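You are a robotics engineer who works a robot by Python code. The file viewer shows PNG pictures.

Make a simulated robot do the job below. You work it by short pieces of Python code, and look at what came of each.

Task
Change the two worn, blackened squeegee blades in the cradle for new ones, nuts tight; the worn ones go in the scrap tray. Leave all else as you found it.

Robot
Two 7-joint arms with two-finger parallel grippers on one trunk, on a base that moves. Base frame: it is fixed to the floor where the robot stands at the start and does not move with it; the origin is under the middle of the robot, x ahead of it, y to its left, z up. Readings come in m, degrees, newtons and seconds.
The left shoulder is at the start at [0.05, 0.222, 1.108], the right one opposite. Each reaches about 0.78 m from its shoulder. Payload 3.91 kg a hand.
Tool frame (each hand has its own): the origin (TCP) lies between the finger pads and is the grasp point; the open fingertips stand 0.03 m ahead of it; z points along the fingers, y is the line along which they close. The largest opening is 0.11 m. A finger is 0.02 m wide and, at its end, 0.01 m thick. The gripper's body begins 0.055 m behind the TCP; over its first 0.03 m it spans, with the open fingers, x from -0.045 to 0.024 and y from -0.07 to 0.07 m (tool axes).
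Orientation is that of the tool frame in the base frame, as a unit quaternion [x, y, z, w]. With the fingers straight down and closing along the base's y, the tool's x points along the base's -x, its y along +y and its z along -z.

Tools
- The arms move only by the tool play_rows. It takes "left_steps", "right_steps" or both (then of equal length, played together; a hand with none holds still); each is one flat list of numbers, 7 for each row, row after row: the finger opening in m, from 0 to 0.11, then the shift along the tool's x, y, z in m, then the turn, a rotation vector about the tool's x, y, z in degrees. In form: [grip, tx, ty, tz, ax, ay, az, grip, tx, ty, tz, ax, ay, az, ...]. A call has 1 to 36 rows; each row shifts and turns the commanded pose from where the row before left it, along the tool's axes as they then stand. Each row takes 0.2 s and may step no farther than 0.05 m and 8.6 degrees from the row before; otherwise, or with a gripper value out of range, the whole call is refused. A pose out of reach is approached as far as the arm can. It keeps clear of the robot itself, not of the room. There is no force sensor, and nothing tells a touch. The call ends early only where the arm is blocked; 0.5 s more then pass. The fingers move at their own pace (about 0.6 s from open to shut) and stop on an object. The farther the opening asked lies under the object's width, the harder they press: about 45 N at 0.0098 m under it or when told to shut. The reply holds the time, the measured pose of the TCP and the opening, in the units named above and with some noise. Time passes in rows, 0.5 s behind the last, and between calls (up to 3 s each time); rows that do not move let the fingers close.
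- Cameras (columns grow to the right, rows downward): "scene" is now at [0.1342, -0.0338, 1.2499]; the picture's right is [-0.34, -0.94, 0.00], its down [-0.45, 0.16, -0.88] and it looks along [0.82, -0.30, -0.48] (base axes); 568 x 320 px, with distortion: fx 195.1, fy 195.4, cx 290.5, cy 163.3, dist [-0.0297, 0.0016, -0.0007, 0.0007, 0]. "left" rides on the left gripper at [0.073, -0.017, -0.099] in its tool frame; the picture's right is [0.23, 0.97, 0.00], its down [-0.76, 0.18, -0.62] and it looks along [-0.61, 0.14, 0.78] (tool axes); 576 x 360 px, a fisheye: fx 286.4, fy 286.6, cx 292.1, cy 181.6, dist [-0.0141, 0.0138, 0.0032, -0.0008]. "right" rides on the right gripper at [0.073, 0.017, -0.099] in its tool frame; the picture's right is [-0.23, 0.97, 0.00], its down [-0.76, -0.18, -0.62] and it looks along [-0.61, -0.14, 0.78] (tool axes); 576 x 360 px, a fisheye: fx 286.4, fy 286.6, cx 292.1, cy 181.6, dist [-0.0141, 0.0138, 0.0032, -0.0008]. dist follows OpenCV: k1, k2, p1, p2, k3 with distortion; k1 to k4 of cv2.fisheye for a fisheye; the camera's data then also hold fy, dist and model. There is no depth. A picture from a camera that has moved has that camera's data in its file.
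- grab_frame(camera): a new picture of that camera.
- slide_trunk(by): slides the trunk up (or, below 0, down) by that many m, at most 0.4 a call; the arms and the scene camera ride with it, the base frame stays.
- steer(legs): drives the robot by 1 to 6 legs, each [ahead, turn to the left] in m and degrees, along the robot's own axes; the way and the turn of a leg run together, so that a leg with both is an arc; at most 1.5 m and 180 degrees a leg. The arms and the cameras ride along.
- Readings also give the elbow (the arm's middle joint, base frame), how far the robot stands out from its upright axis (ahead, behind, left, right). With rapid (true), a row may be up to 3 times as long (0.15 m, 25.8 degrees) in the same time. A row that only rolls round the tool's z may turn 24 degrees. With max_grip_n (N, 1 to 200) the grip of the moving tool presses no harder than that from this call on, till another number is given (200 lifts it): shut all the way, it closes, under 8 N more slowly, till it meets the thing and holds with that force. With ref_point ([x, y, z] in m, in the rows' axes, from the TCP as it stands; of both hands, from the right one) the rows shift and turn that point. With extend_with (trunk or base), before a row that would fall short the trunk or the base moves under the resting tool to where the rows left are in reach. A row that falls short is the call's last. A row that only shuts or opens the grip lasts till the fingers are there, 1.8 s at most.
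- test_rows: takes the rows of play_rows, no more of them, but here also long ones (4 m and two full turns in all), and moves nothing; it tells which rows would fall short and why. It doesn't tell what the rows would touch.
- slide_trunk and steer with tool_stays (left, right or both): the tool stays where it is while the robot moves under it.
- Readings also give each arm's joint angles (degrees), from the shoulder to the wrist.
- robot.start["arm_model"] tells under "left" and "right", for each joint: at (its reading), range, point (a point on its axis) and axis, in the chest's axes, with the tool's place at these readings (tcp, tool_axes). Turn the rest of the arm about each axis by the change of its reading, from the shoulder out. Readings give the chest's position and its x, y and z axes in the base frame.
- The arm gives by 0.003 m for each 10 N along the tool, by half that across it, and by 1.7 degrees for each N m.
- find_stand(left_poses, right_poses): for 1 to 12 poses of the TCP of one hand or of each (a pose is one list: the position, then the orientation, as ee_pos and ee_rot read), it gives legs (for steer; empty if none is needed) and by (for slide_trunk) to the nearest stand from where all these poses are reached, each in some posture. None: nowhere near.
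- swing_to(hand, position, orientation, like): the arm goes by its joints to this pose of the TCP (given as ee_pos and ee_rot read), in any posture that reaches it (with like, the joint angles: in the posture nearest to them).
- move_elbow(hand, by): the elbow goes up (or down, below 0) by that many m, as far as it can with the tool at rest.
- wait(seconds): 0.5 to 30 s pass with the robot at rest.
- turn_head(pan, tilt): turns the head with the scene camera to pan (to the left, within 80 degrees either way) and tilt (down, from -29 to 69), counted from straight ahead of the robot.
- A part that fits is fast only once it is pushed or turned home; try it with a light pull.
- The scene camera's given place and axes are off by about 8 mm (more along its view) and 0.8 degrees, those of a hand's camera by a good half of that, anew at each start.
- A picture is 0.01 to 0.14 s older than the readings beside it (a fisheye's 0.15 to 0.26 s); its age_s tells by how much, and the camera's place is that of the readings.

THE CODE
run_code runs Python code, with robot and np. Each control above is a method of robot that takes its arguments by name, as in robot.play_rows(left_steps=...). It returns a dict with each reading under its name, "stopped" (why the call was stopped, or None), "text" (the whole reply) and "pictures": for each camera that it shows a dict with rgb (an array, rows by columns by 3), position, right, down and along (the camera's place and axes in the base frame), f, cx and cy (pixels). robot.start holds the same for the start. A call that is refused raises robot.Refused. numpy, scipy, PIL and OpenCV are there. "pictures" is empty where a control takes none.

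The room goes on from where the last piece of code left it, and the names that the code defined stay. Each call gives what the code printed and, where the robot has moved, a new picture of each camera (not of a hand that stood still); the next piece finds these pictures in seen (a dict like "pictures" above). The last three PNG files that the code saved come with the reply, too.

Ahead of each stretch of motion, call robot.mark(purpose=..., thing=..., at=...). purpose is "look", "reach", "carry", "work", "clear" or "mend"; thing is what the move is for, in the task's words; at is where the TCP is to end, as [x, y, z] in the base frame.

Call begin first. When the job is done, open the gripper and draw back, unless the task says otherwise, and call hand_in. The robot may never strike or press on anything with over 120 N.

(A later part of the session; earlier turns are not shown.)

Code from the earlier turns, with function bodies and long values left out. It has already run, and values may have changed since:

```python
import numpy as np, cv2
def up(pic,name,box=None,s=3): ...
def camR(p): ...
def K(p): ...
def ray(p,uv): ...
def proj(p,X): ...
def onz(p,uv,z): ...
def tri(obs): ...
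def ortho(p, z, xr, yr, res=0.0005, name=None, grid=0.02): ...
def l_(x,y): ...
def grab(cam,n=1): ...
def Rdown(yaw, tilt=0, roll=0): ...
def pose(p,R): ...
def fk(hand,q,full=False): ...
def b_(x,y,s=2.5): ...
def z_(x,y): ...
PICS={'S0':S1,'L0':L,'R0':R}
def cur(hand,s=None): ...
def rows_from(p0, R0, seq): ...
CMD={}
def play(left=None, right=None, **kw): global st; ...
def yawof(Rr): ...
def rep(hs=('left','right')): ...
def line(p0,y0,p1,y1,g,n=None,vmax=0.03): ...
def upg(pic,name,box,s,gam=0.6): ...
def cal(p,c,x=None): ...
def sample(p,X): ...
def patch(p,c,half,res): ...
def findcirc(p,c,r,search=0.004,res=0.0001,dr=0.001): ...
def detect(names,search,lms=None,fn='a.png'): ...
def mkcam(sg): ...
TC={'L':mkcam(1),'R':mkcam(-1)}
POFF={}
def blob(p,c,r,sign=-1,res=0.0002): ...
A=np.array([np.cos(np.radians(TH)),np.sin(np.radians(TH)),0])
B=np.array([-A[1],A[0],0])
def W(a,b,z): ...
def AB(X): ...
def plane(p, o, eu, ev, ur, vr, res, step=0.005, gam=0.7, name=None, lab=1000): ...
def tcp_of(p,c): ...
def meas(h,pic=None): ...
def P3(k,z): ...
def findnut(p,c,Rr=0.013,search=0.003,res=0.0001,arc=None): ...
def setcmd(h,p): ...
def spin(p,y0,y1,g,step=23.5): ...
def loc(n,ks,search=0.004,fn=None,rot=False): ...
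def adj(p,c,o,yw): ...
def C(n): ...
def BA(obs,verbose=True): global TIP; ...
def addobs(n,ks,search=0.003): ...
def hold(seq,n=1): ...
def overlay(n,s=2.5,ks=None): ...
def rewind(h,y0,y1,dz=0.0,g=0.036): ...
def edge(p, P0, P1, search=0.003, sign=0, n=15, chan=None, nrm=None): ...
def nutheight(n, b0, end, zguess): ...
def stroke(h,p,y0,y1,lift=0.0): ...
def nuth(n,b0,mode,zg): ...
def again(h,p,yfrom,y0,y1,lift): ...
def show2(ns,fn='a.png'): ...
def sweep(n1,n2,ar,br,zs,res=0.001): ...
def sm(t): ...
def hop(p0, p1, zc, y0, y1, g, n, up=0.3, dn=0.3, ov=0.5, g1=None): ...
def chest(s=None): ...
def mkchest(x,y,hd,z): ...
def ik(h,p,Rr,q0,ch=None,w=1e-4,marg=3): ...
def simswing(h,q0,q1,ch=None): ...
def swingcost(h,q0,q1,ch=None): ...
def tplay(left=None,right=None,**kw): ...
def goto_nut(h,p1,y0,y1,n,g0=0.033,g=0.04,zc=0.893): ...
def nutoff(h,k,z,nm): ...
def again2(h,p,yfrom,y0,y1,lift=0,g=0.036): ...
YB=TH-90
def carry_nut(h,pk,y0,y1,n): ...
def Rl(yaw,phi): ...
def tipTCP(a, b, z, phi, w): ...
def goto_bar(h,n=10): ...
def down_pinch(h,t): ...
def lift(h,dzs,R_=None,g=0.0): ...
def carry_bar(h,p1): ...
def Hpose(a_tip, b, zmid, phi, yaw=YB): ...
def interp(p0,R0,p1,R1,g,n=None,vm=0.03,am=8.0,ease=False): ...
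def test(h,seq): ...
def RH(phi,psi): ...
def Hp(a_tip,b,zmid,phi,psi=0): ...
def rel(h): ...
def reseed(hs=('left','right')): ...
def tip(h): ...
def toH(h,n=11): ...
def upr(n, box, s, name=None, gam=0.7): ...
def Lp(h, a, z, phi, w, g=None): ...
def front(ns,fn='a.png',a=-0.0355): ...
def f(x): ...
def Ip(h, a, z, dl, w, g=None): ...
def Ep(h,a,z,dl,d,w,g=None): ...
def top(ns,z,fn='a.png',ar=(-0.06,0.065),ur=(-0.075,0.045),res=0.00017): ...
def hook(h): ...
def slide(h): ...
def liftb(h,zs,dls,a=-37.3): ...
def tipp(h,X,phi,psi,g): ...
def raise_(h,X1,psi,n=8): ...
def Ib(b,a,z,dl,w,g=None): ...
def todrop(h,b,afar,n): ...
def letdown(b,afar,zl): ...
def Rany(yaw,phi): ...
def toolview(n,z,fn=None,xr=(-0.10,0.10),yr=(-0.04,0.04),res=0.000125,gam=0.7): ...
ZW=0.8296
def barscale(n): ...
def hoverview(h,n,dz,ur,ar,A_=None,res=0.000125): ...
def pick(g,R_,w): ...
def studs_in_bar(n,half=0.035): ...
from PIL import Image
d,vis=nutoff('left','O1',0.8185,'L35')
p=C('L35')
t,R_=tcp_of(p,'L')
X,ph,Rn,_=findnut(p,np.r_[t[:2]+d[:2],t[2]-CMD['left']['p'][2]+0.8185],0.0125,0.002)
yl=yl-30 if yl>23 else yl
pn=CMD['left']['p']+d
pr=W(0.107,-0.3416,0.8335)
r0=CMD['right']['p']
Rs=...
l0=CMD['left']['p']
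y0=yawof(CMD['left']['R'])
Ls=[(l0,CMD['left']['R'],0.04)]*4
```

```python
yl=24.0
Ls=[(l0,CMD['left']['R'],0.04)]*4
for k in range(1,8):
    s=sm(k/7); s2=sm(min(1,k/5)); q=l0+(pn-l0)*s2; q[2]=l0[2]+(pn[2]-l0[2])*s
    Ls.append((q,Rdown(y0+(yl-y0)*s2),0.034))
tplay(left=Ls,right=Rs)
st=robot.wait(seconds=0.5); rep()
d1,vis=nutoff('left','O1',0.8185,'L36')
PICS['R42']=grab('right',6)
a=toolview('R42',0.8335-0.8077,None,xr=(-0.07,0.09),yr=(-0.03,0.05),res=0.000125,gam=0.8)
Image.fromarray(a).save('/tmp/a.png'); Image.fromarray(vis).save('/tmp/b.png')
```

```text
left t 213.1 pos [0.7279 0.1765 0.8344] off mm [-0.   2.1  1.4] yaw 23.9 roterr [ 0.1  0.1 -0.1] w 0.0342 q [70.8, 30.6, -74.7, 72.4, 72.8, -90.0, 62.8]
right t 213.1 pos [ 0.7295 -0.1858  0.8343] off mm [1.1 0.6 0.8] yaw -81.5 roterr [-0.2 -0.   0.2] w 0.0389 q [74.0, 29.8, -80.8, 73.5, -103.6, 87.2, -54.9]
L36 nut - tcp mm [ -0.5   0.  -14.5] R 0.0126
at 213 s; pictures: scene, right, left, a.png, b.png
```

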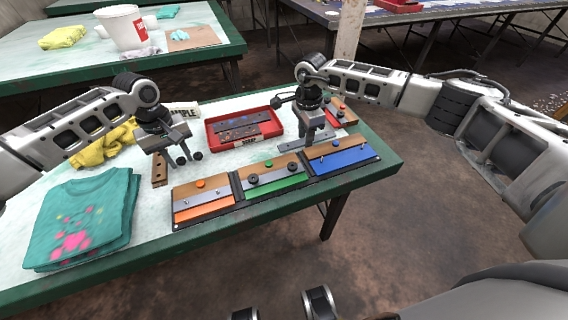

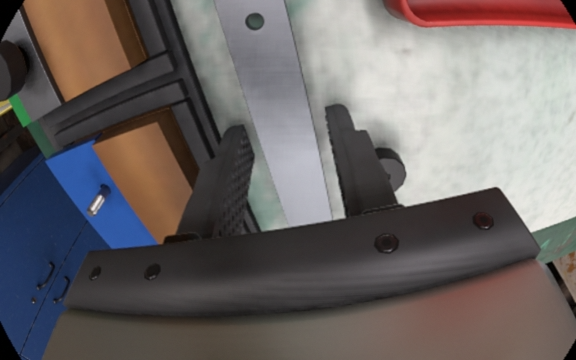

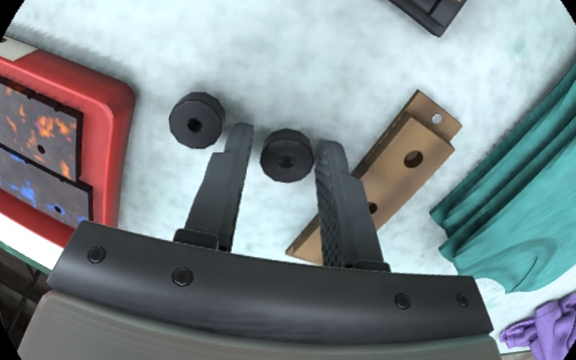

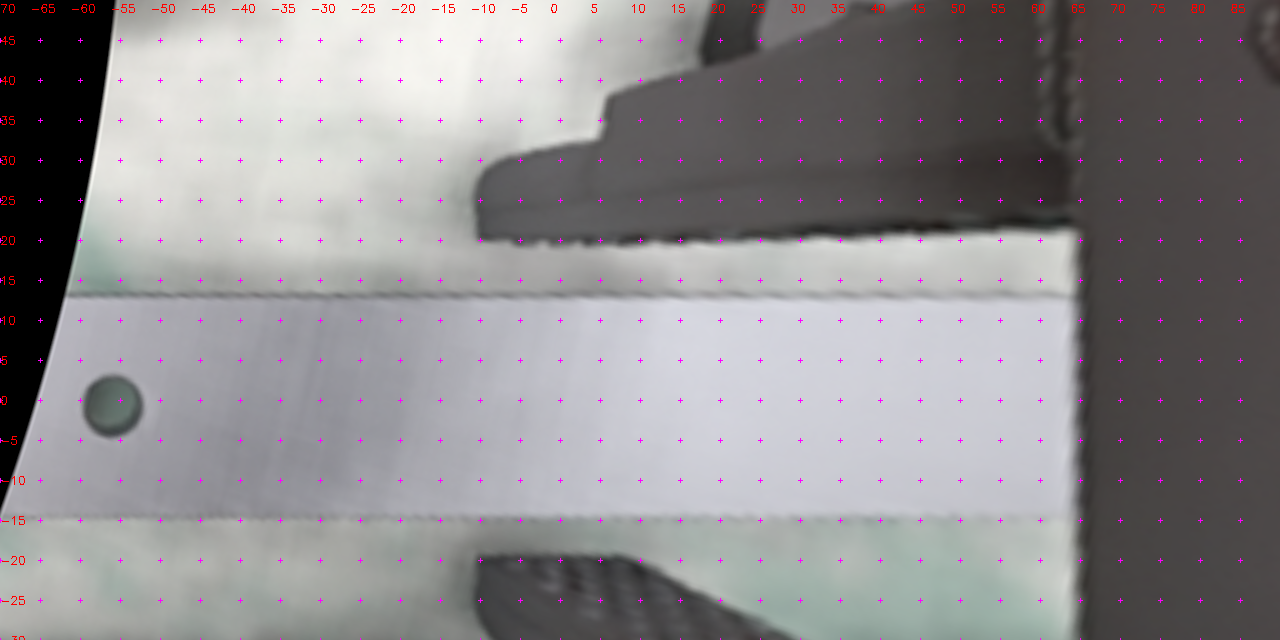

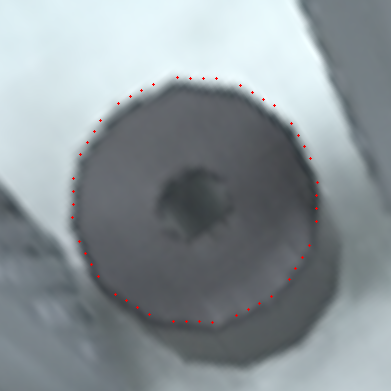

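```python
pr1=W(0.001,-0.3952,0.882); pl1=W(0,0,0.900)
robot.mark(purpose='carry',thing='blue clamp bar and first nut',at=list(pr1))
r0=CMD['right']['p']; l0=CMD['left']['p']
play(left=[(l0,Rdown(24),0.0)],right=[(r0,Rdown(YB),0.0)])
print(st['left_gripper_width'],st['right_gripper_width'])
Rs=[(r0+[0,0,0.004],Rdown(YB),0.0),(r0+[0,0,0.016],Rdown(YB),0.0)]+hop(r0+[0,0,0.016],pr1,0.893,YB,YB,0.0,10,0.35,0.25,0.3)
Ls=[(l0+[0,0,0.005],Rdown(24),0.0),(l0+[0,0,0.020],Rdown(24),0.0)]+hop(l0+[0,0,0.020],pl1,0.903,24,90,0.0,10,0.4,0.2,0.7)
for q,r in zip(Ls,Rs): print((AB(q[0])*1000).round(0),(AB(r[0])*1000).round(0))
tplay(left=Ls,right=Rs)
st=robot.wait(seconds=0.5); rep()
PICS['R43']=grab('right',8); PICS['L37']=grab('left',8)
toolview('R43',0.0258,'/tmp/a.png',xr=(-0.07,0.09),yr=(-0.03,0.065),res=0.000125,gam=0.8)
toolview('R43',0.0258,'/tmp/b.png',xr=(-0.07,-0.04),yr=(-0.015,0.015),res=0.00005,gam=0.9)
toolview('L37',0.900-0.845,'/tmp/c.png',xr=(-0.06,0.06),yr=(-0.05,0.05),res=0.000125,gam=0.7);
```

```text
0.0238 0.0277
[159.  15. 838.] [ 107. -342.  838.]
[159.  15. 853.] [ 107. -342.  850.]
[159.  15. 872.] [ 107. -342.  868.]
[155.  15. 888.] [ 107. -342.  884.]
[139.  14. 899.] [ 104. -343.  892.]
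[116.  11. 903.] [  88. -351.  893.]
[ 88.   9. 903.] [  64. -364.  893.]
[ 59.   6. 903.] [  36. -377.  893.]
[ 33.   3. 903.] [  14. -389.  893.]
[ 12.   1. 903.] [   2. -395.  892.]
[  1.   0. 902.] [   1. -395.  888.]
[  0.   0. 900.] [   1. -395.  882.]
left t 217.4 pos [0.5726 0.1367 0.8992] off mm [-0.3  0.7 -0.8] yaw 90.0 roterr [-0.2  0.1  0. ] w 0.0238 q [66.9, 42.8, -67.8, 117.4, 77.8, -102.6, 159.1]
right t 217.4 pos [ 0.6299 -0.2548  0.8814] off mm [-1.4  0.1 -0.6] yaw -81.5 roterr [0.  0.  0.2] w 0.0272 q [74.8, 53.7, -78.6, 105.6, -98.8, 91.5, -47.0]
at 217 s; pictures: scene, right, left, a.png, b.png, c.png
```

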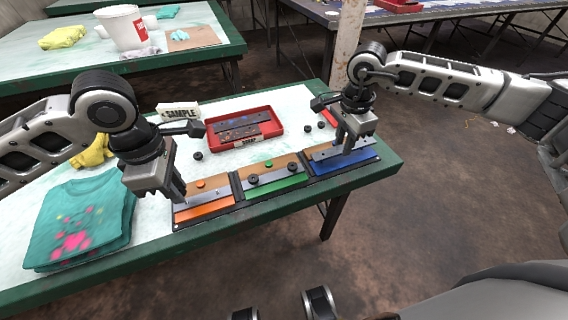

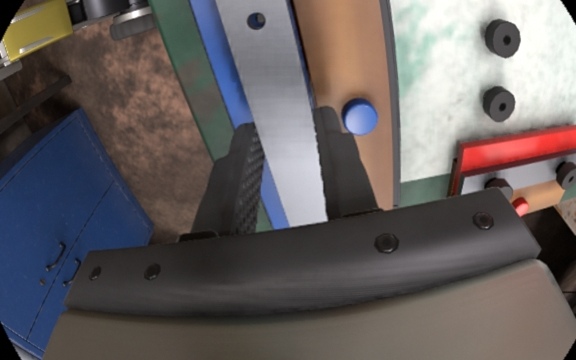

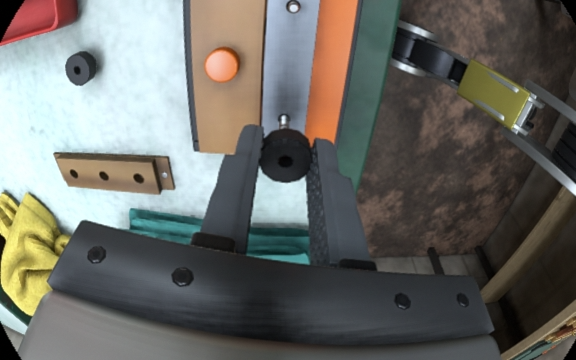

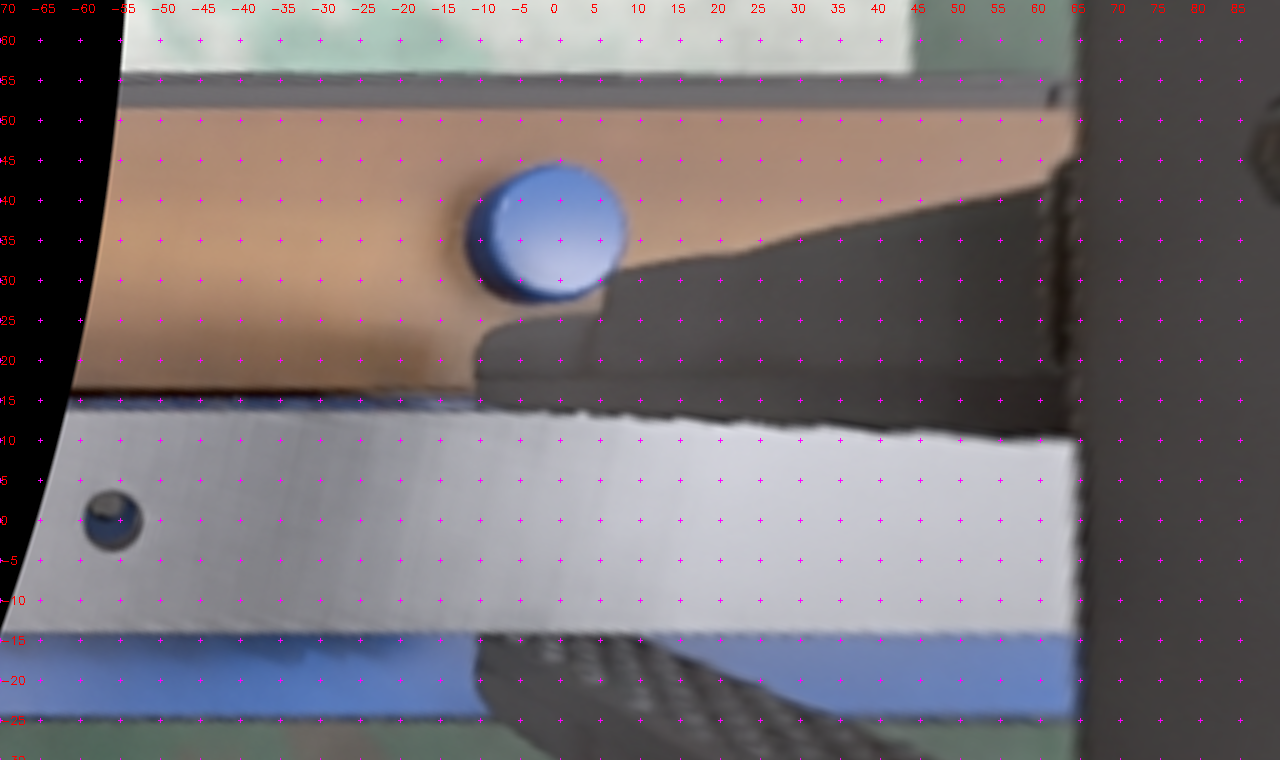

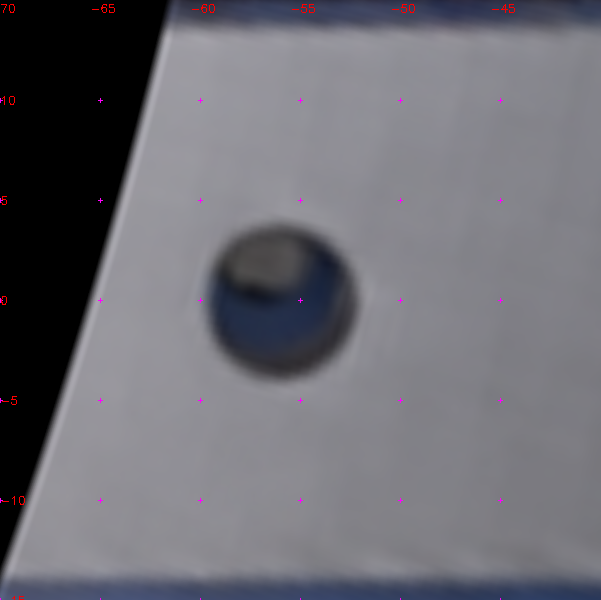

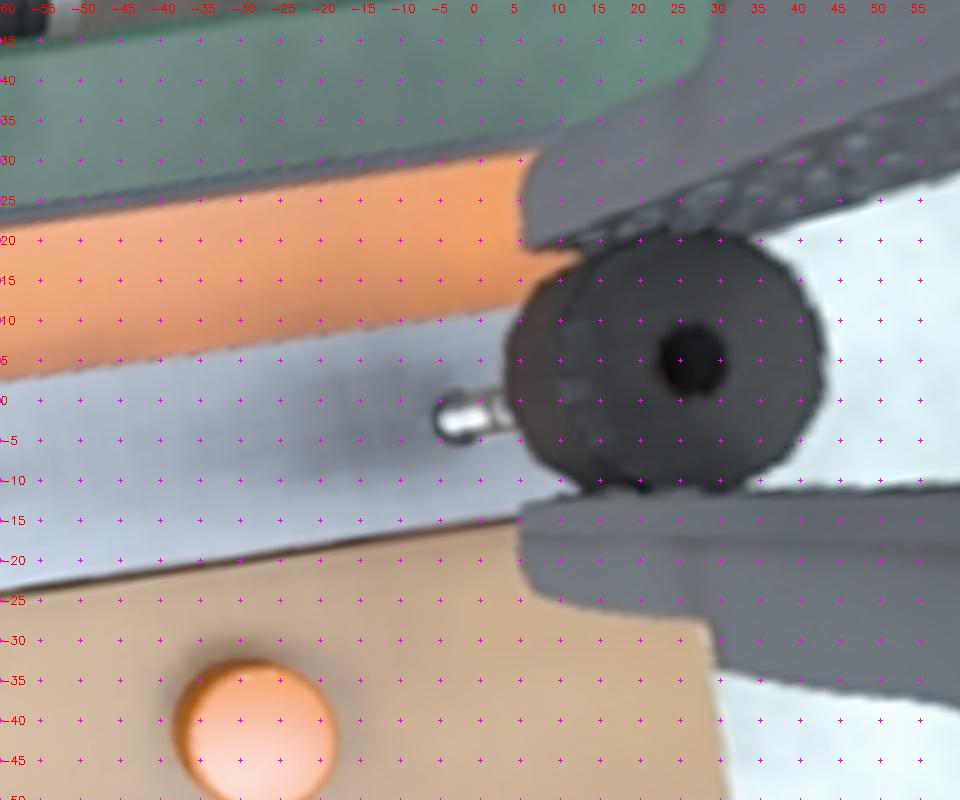

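```python
a=toolview('L37',0.900-0.8315,None,xr=(-0.07,0.03),yr=(-0.025,0.025),res=0.0000625,gam=0.8)
Image.fromarray(a).save('/tmp/a.png')
b=toolview('L37',0.0145,None,xr=(-0.025,0.02),yr=(-0.02,0.02),res=0.00005,gam=0.45)
Image.fromarray(b).save('/tmp/b.png')
tl=cal(TC['L'],'L'); print(tl['position'])
```

```text
[ 0.0746 -0.0138 -0.0948]
at 217 s; pictures: a.png, b.png
```

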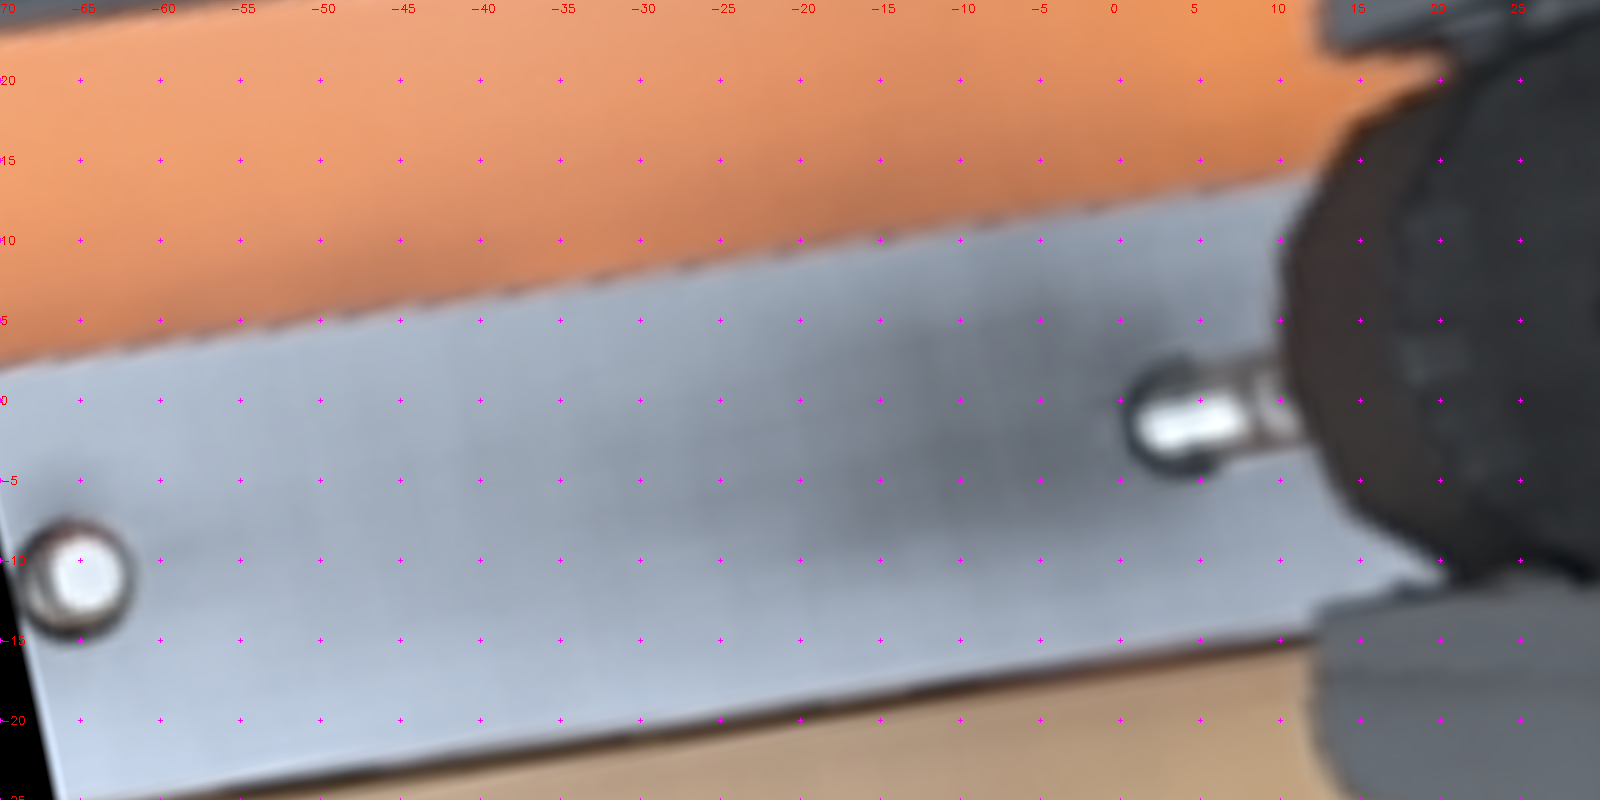

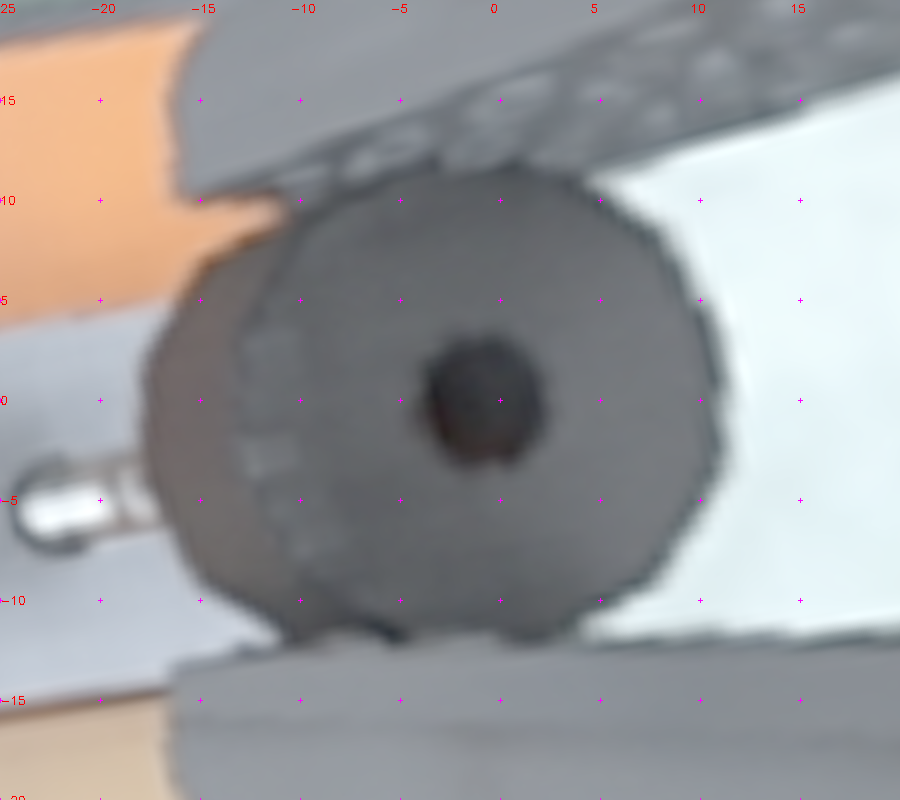

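```python
l0=CMD['left']['p'].copy(); r0=CMD['right']['p'].copy()
pl=l0+Rdown(90).apply([-0.0046,-0.0010,0]); pr=r0+0.0007*A-0.0002*B
robot.mark(purpose='carry',thing='first nut and blue clamp bar',at=[pl[0],pl[1],0.868])
Ls=[(np.r_[(l0+(pl-l0)*s)[:2],z],Rdown(90),0.0) for s,z in ((0.7,0.894),(1,0.885),(1,0.880))]
Rs=[(np.r_[(r0+(pr-r0)*s)[:2],z],Rdown(YB-0.1),0.0) for s,z in ((0.7,0.8812),(1,0.8802),(1,0.8795))]
play(left=Ls,right=Rs)
st=robot.wait(seconds=0.5); rep()
PICS['R44']=grab('right',8); PICS['L38']=grab('left',8)
a=toolview('R44',0.0258,None,xr=(-0.07,-0.04),yr=(-0.015,0.015),res=0.00005,gam=0.9)
a2=toolview('R44',0.8795-ZW,None,xr=(-0.06,0.08),yr=(0.03,0.065),res=0.000125,gam=0.9)
Image.fromarray(a).save('/tmp/a.png')
b=toolview('L37',0.900-0.8315,None,xr=(-0.075,0.025),yr=(-0.06,0.02),res=0.000125,gam=0.8)
c=toolview('L38',0.880-0.8315,None,xr=(-0.075,0.025),yr=(-0.06,0.02),res=0.000125,gam=0.8)
Image.fromarray(np.hstack([b,c])).save('/tmp/b.png'); Image.fromarray(a2).save('/tmp/c.png')
```

```text
left t 218.9 pos [0.5745 0.1417 0.8797] off mm [ 0.6  1.1 -0.3] yaw 89.8 roterr [-0.3  0.  -0.2] w 0.0238 q [64.6, 43.8, -69.0, 116.7, 75.1, -100.2, 157.3]
right t 218.9 pos [ 0.6322 -0.2548  0.8788] off mm [ 0.2  0.2 -0.7] yaw -81.5 roterr [0.  0.  0.3] w 0.0272 q [74.6, 53.4, -78.7, 105.1, -99.1, 91.3, -47.1]
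at 219 s; pictures: scene, left, a.png, b.png, c.png
```

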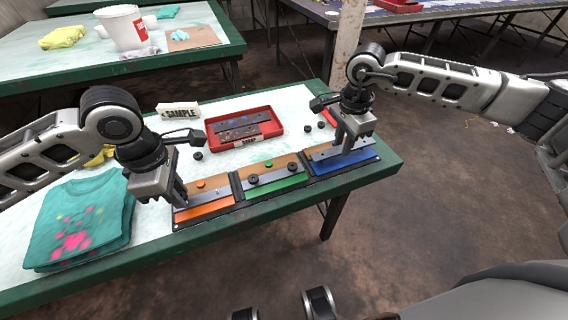

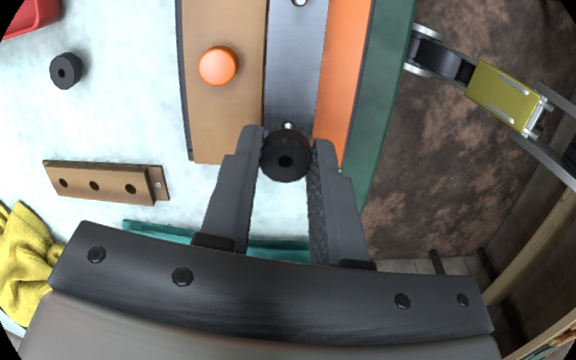

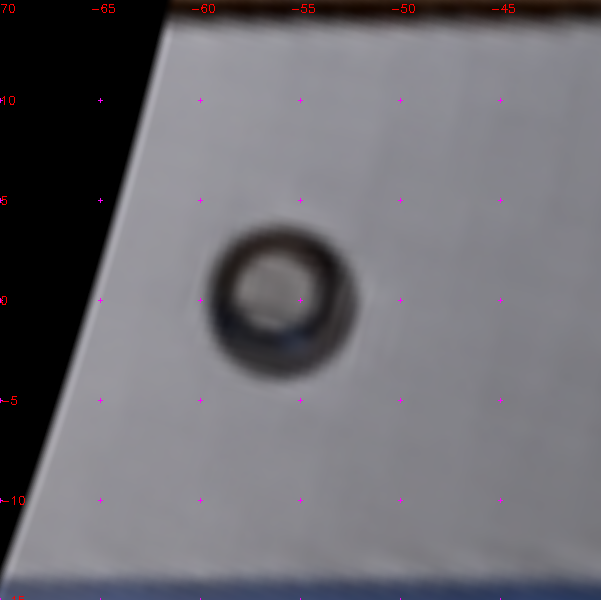

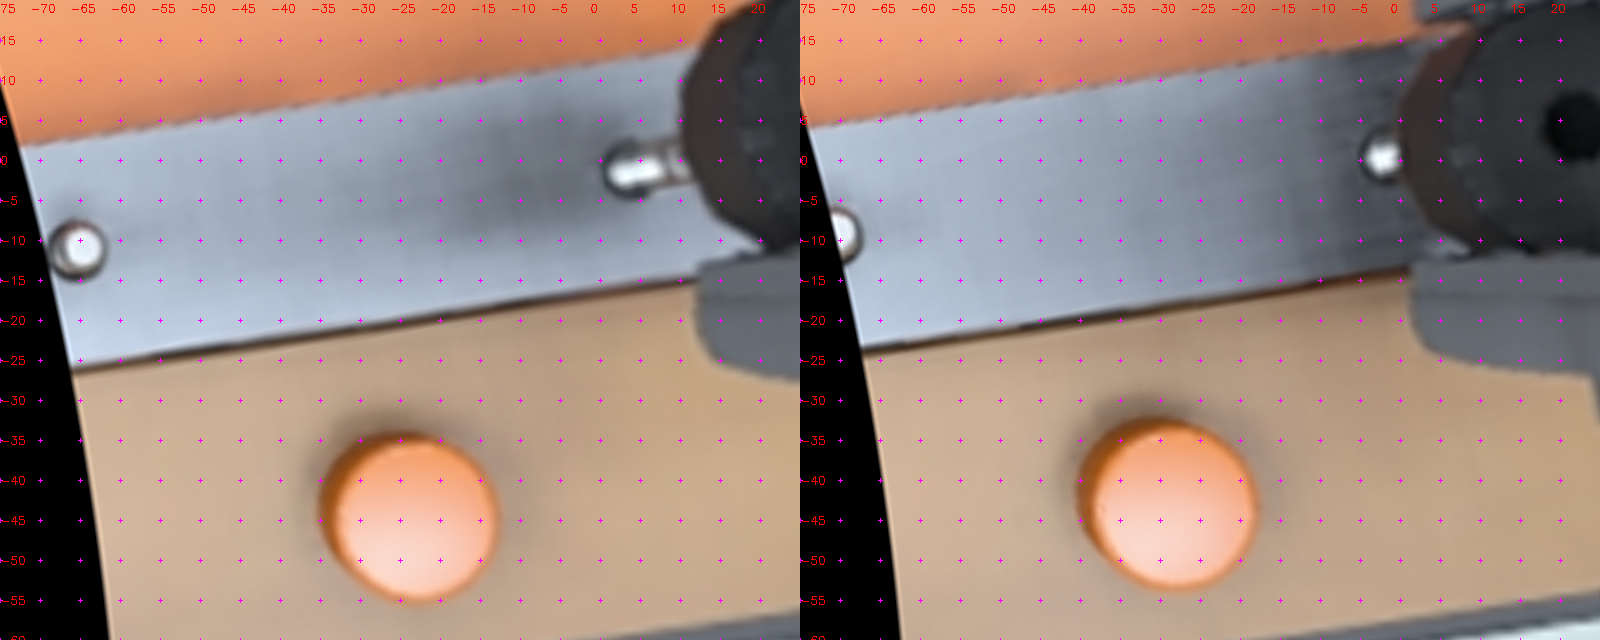

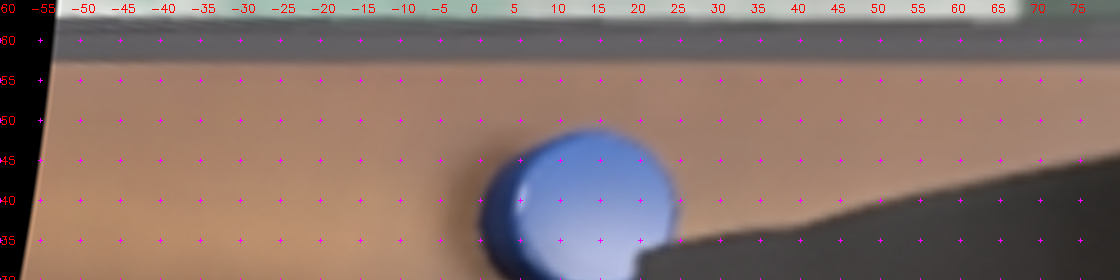

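```python
l0=CMD['left']['p'].copy(); r0=CMD['right']['p'].copy()
pl=l0+Rdown(90).apply([0.0007,0.0004,0]); pr=r0-0.0007*A-0.0003*B
Ls=[(np.r_[pl[:2],z],Rdown(90),0.0) for z in (0.879,0.877,0.875,0.873,0.873)]
Rs=[(np.r_[pr[:2],z],Rdown(YB-0.1),0.0) for z in (0.879,0.877,0.875,0.871,0.867)]
play(left=Ls,right=Rs)
st=robot.wait(seconds=0.5); rep()
PICS['R45']=grab('right',8); PICS['L39']=grab('left',8)
for n,h in (('R45','right'),('L39','left')):
    t,R_=tcp_of(C(n),n[0]); print(n,((t-CMD[h]['p'])*1000).round(1),(R_*CMD[h]['R'].inv()).as_rotvec(degrees=True).round(2))
a=toolview('R45',0.0258,None,xr=(-0.07,-0.04),yr=(-0.015,0.015),res=0.00005,gam=0.9)
a2=toolview('R45',0.867-ZW,None,xr=(-0.06,0.08),yr=(0.03,0.065),res=0.000125,gam=0.9)
Image.fromarray(a).save('/tmp/a.png')
c=toolview('L39',0.873-0.8315,None,xr=(-0.075,0.025),yr=(-0.06,0.02),res=0.000125,gam=0.8)
b=toolview('L39',0.0145,None,xr=(-0.025,0.025),yr=(-0.02,0.02),res=0.0000625,gam=0.45)
Image.fromarray(np.hstack([b[:640],c[:640]])).save('/tmp/b.png'); Image.fromarray(a2).save('/tmp/c.png')
```

```text
left t 220.8 pos [0.5744 0.1395 0.8718] off mm [ 0.9 -0.4 -1.2] yaw 89.9 roterr [ 0.   0.  -0.1] w 0.0238 q [64.0, 43.4, -69.7, 116.5, 73.9, -99.8, 157.5]
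right t 220.8 pos [ 0.6323 -0.2537  0.866 ] off mm [ 0.9  1.7 -1. ] yaw -81.5 roterr [0.  0.  0.3] w 0.0272 q [73.3, 53.3, -79.3, 104.7, -100.3, 89.9, -47.3]
R45 [ 1.2  1.2 -0.6] [-0.1   0.06  0.19]
L39 [ 0.6 -1.2 -0.7] [ 0.19 -0.04 -0.11]
at 221 s; pictures: scene, right, left, a.png, b.png, c.png
```

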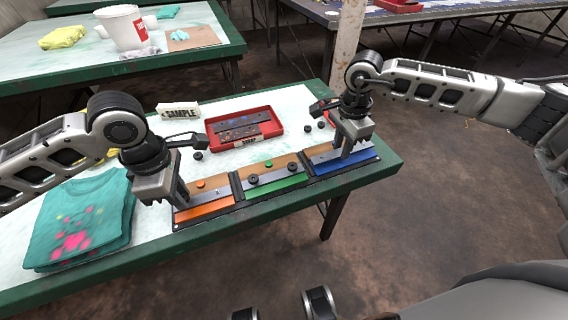

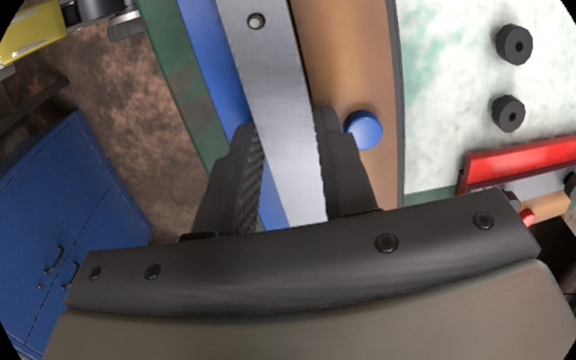

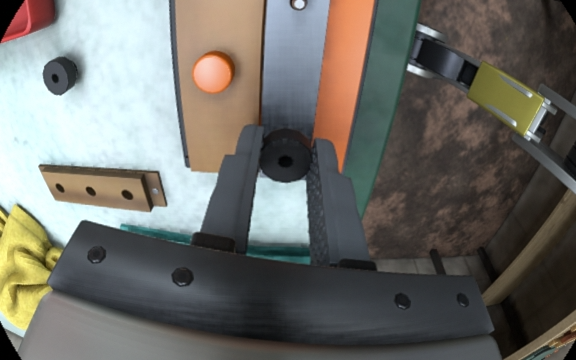

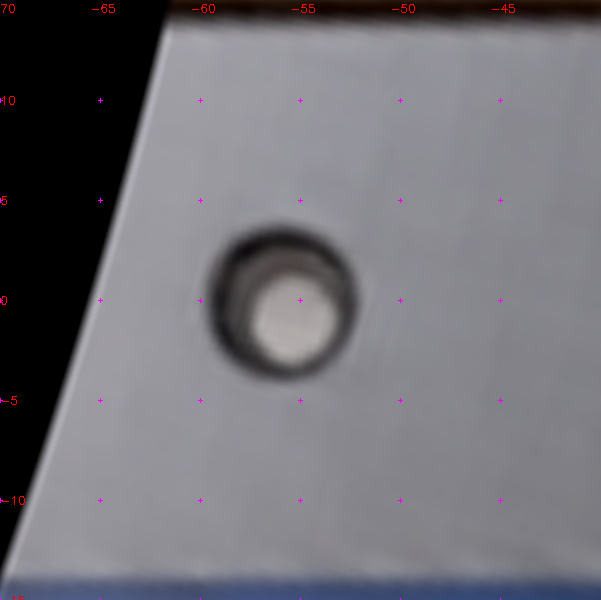

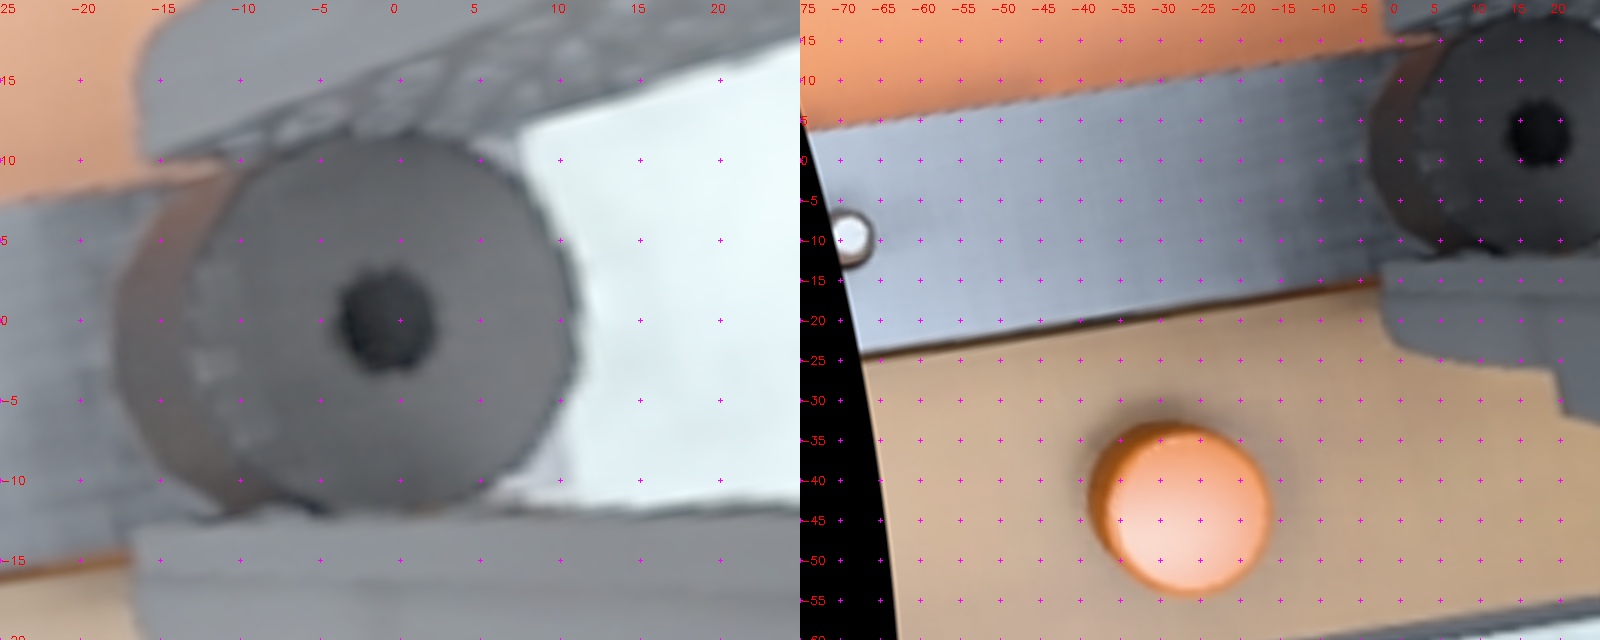

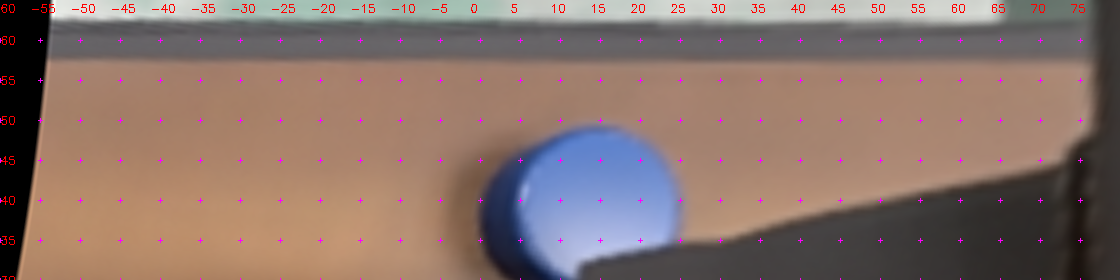

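```python
l0=CMD['left']['p'].copy(); r0=CMD['right']['p'].copy()
pr=r0-0.0003*A-0.0003*B
Ls=[(np.r_[l0[:2],z],Rdown(90),0.0) for z in (0.871,0.869,0.867,0.866)]
Rs=[(np.r_[pr[:2],z],Rdown(YB-0.15),0.0) for z in (0.8665,0.8652,0.864,0.8625)]
play(left=Ls,right=Rs)
st=robot.wait(seconds=0.5); rep()
PICS['R46']=grab('right',8); PICS['L40']=grab('left',8)
for n,h in (('R46','right'),('L40','left')):
    t,R_=tcp_of(C(n),n[0]); print(n,((t-CMD[h]['p'])*1000).round(1),(R_*CMD[h]['R'].inv()).as_rotvec(degrees=True).round(2))
a=toolview('R46',0.0258,None,xr=(-0.07,-0.04),yr=(-0.015,0.015),res=0.00005,gam=0.9)
a2=toolview('R46',0.8625-ZW,None,xr=(-0.06,0.08),yr=(0.03,0.065),res=0.000125,gam=0.9)
Image.fromarray(a).save('/tmp/a.png')
c=toolview('L40',0.866-0.8315,None,xr=(-0.075,0.025),yr=(-0.06,0.02),res=0.000125,gam=0.8)
b=toolview('L40',0.0145,None,xr=(-0.025,0.025),yr=(-0.02,0.02),res=0.0000625,gam=0.45)
Image.fromarray(np.hstack([b[:640],c[:640]])).save('/tmp/b.png'); Image.fromarray(a2).save('/tmp/c.png')
```

```text
left t 222.4 pos [0.5737 0.14   0.8681] off mm [0.2 0.1 2.1] yaw 89.8 roterr [-0.2  0.  -0.2] w 0.0234 q [63.4, 43.6, -69.8, 116.3, 73.5, -99.2, 157.1]
right t 222.4 pos [ 0.6315 -0.2558  0.8653] off mm [ 0.4 -0.1  2.8] yaw -81.5 roterr [-0.1 -0.1  0.3] w 0.0272 q [73.1, 53.4, -79.3, 104.6, -100.5, 89.6, -47.4]
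R46 [ 1.9 -1.2  3.3] [-0.02 -0.15  0.26]
L40 [ 1.  -0.9  2.4] [-0.07  0.04 -0.09]
at 222 s; pictures: scene, left, a.png, b.png, c.png
```

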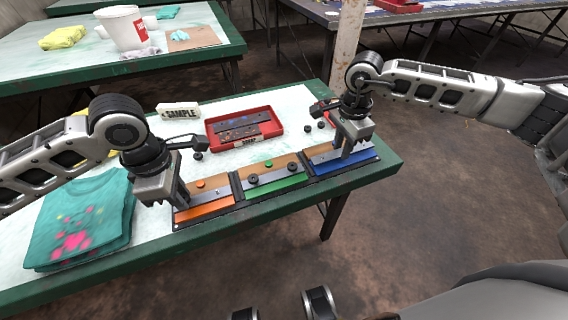

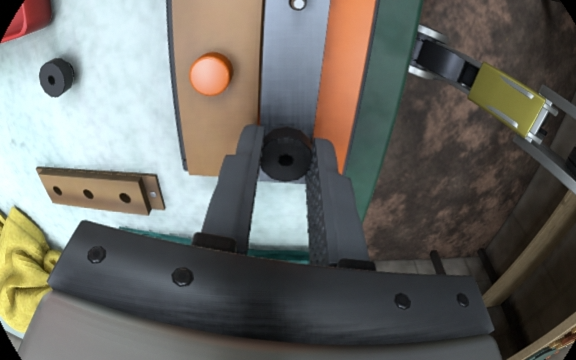

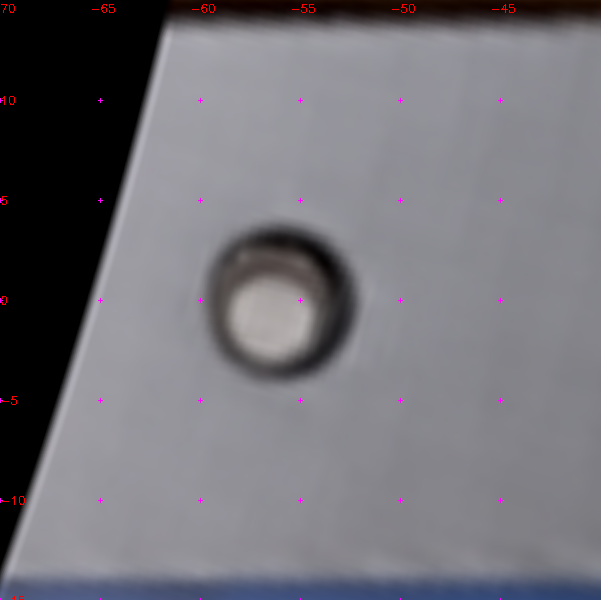

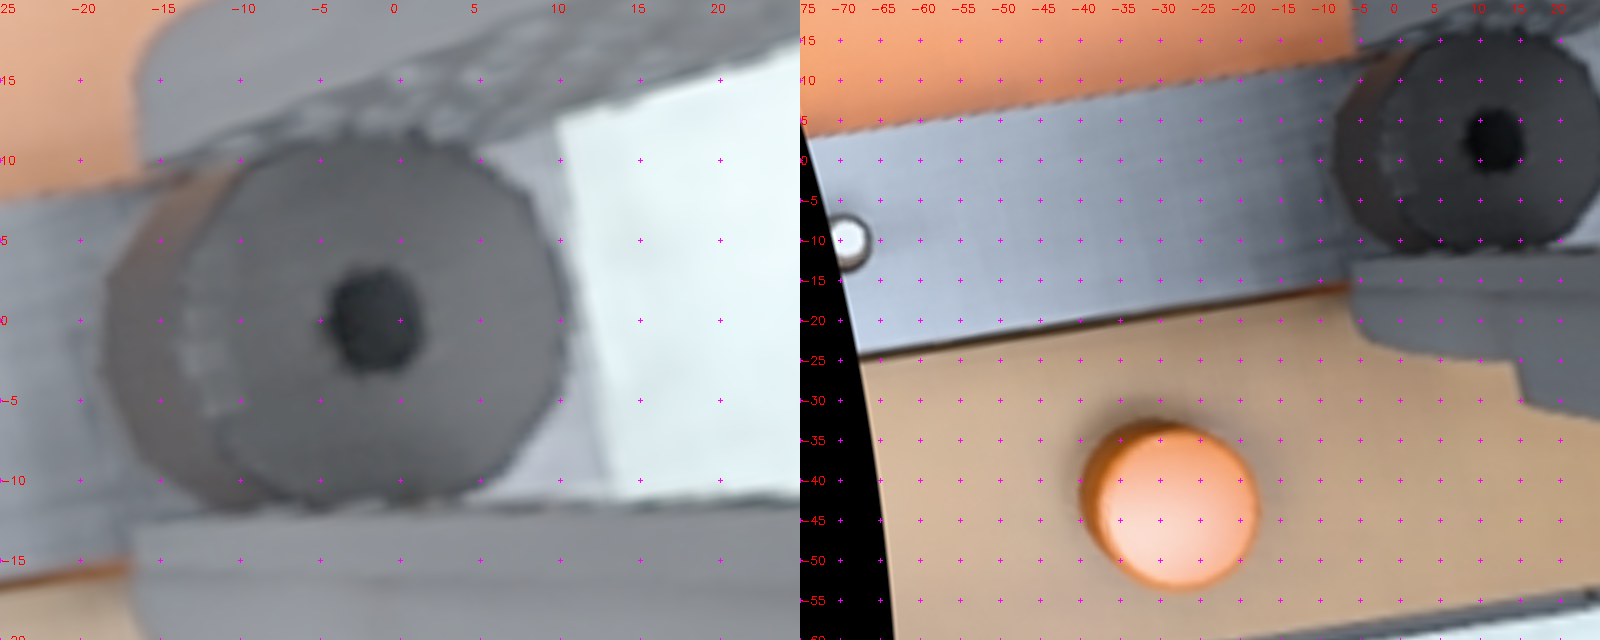

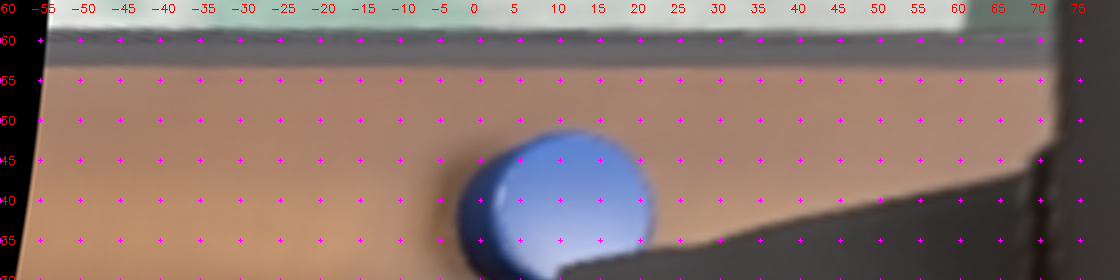

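```python
l0=CMD['left']['p'].copy(); r0=CMD['right']['p'].copy()
robot.mark(purpose='work',thing='first nut and blue clamp bar',at=list(l0))
Ls=spin(l0,90,-237,0.0)
Rs=[(np.r_[(r0+db*B)[:2],z],Rdown(YB-0.15),0.0) for db,z in ((0.0001,0.8642),(0.0004,0.8642),(0.0007,0.8642),(0.0009,0.8642),(0.0009,0.863))]
tplay(left=Ls,right=Rs)
st=robot.wait(seconds=0.5); rep()
PICS['R47']=grab('right',8); PICS['L41']=grab('left',8)
for n,h in (('R47','right'),('L41','left')):
    t,R_=tcp_of(C(n),n[0]); print(n,((t-CMD[h]['p'])*1000).round(1),(R_*CMD[h]['R'].inv()).as_rotvec(degrees=True).round(2))
a=toolview('R47',0.0258,None,xr=(-0.07,-0.04),yr=(-0.015,0.015),res=0.00005,gam=0.9)
a2=toolview('R47',0.863-ZW,None,xr=(-0.06,0.08),yr=(0.03,0.065),res=0.000125,gam=0.9)
Image.fromarray(a).save('/tmp/a.png')
c=toolview('L41',0.867-0.8315,None,xr=(-0.06,0.04),yr=(-0.04,0.04),res=0.000125,gam=0.8)
b=toolview('L41',0.0145,None,xr=(-0.025,0.025),yr=(-0.02,0.02),res=0.0000625,gam=0.45)
Image.fromarray(np.hstack([b[:640],c[:640]])).save('/tmp/b.png'); Image.fromarray(a2).save('/tmp/c.png')
```

```text
left t 226.1 pos [0.5728 0.1402 0.8677] off mm [-0.7  0.3  1.7] yaw 122.9 roterr [ 0.1  0.1 -0.1] w 0.0234 q [79.8, 45.7, -89.0, 116.5, 80.9, -87.6, -166.9]
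right t 226.1 pos [ 0.63   -0.2547  0.8621] off mm [-1.   0.1 -0.9] yaw -81.5 roterr [-0.2 -0.   0.3] w 0.0272 q [73.0, 53.2, -79.4, 104.8, -100.6, 89.6, -47.1]
R47 [0.3 1.4 0.8] [-0.05 -0.04  0.29]
L41 [-0.7  0.2  1.4] [0.17 0.14 0.02]
at 226 s; pictures: scene, left, a.png, b.png, c.png
```

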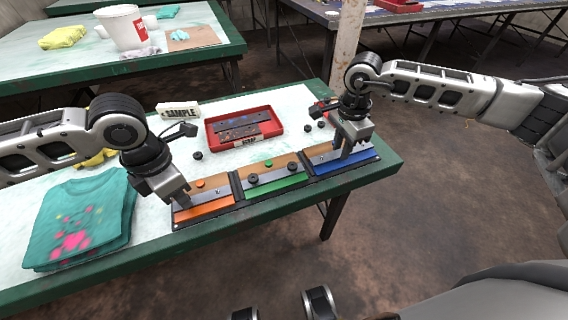

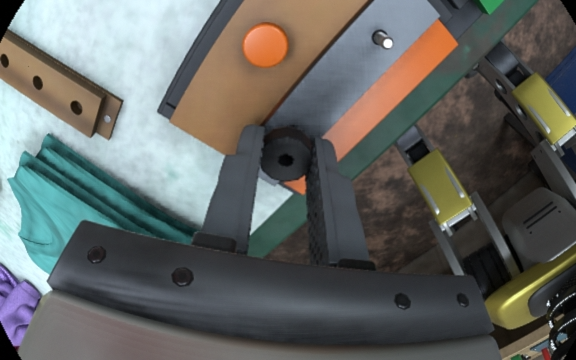

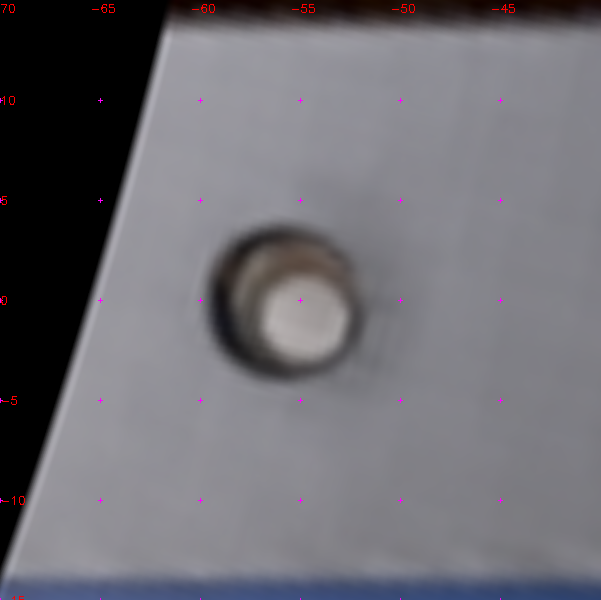

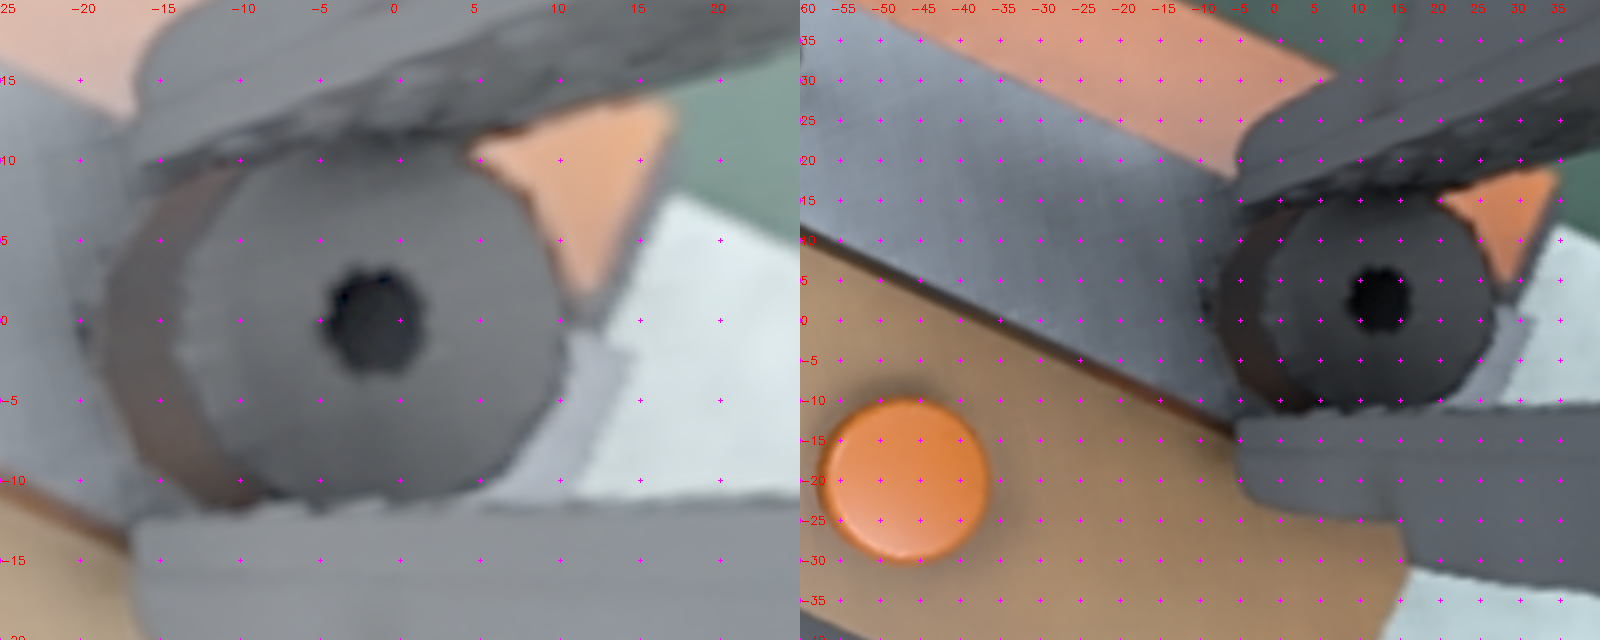

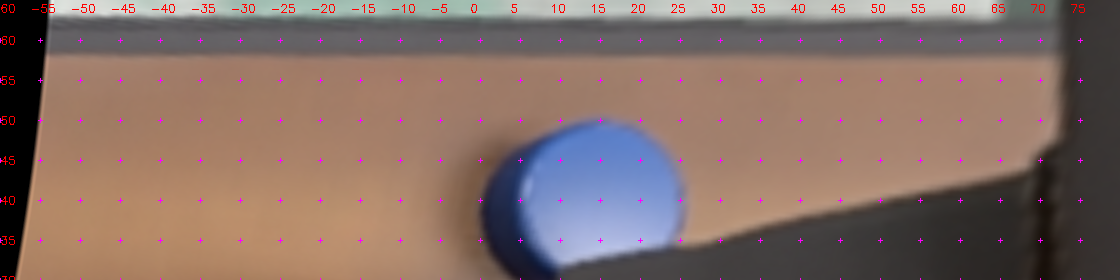

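```python
NB={}
vs=[]
for n,pc in (('R41',W(-0.01075,-0.3972,0.8603)),('R47',CMD['right']['p'])):
    POFF[n]=np.zeros(3); t,_=tcp_of(C(n),'R'); POFF[n]=pc-t
    for k,(a_,b_) in (('B1',(0.150,-0.3712)),('B2',(0.1518,-0.4204))):
        X,ph,R_,vis=findnut(C(n),W(a_,b_,0.8185),0.0125,0.004); print(n,k,(AB(X)*1000).round(1),ph,R_); vs.append(vis); NB.setdefault(k,[]).append((X,ph))
Image.fromarray(np.hstack(vs)).save('/tmp/a.png')
```

```text
R41 B1 [ 150.1 -370.7  818.5] 3.0 0.0128
R41 B2 [ 151.3 -420.2  818.5] 20.0 0.0123
R47 B1 [ 149.5 -372.1  818.5] 10.0 0.012700000000000001
R47 B2 [ 151.3 -421.1  818.5] 21.0 0.0125
at 226 s; pictures: a.png
```

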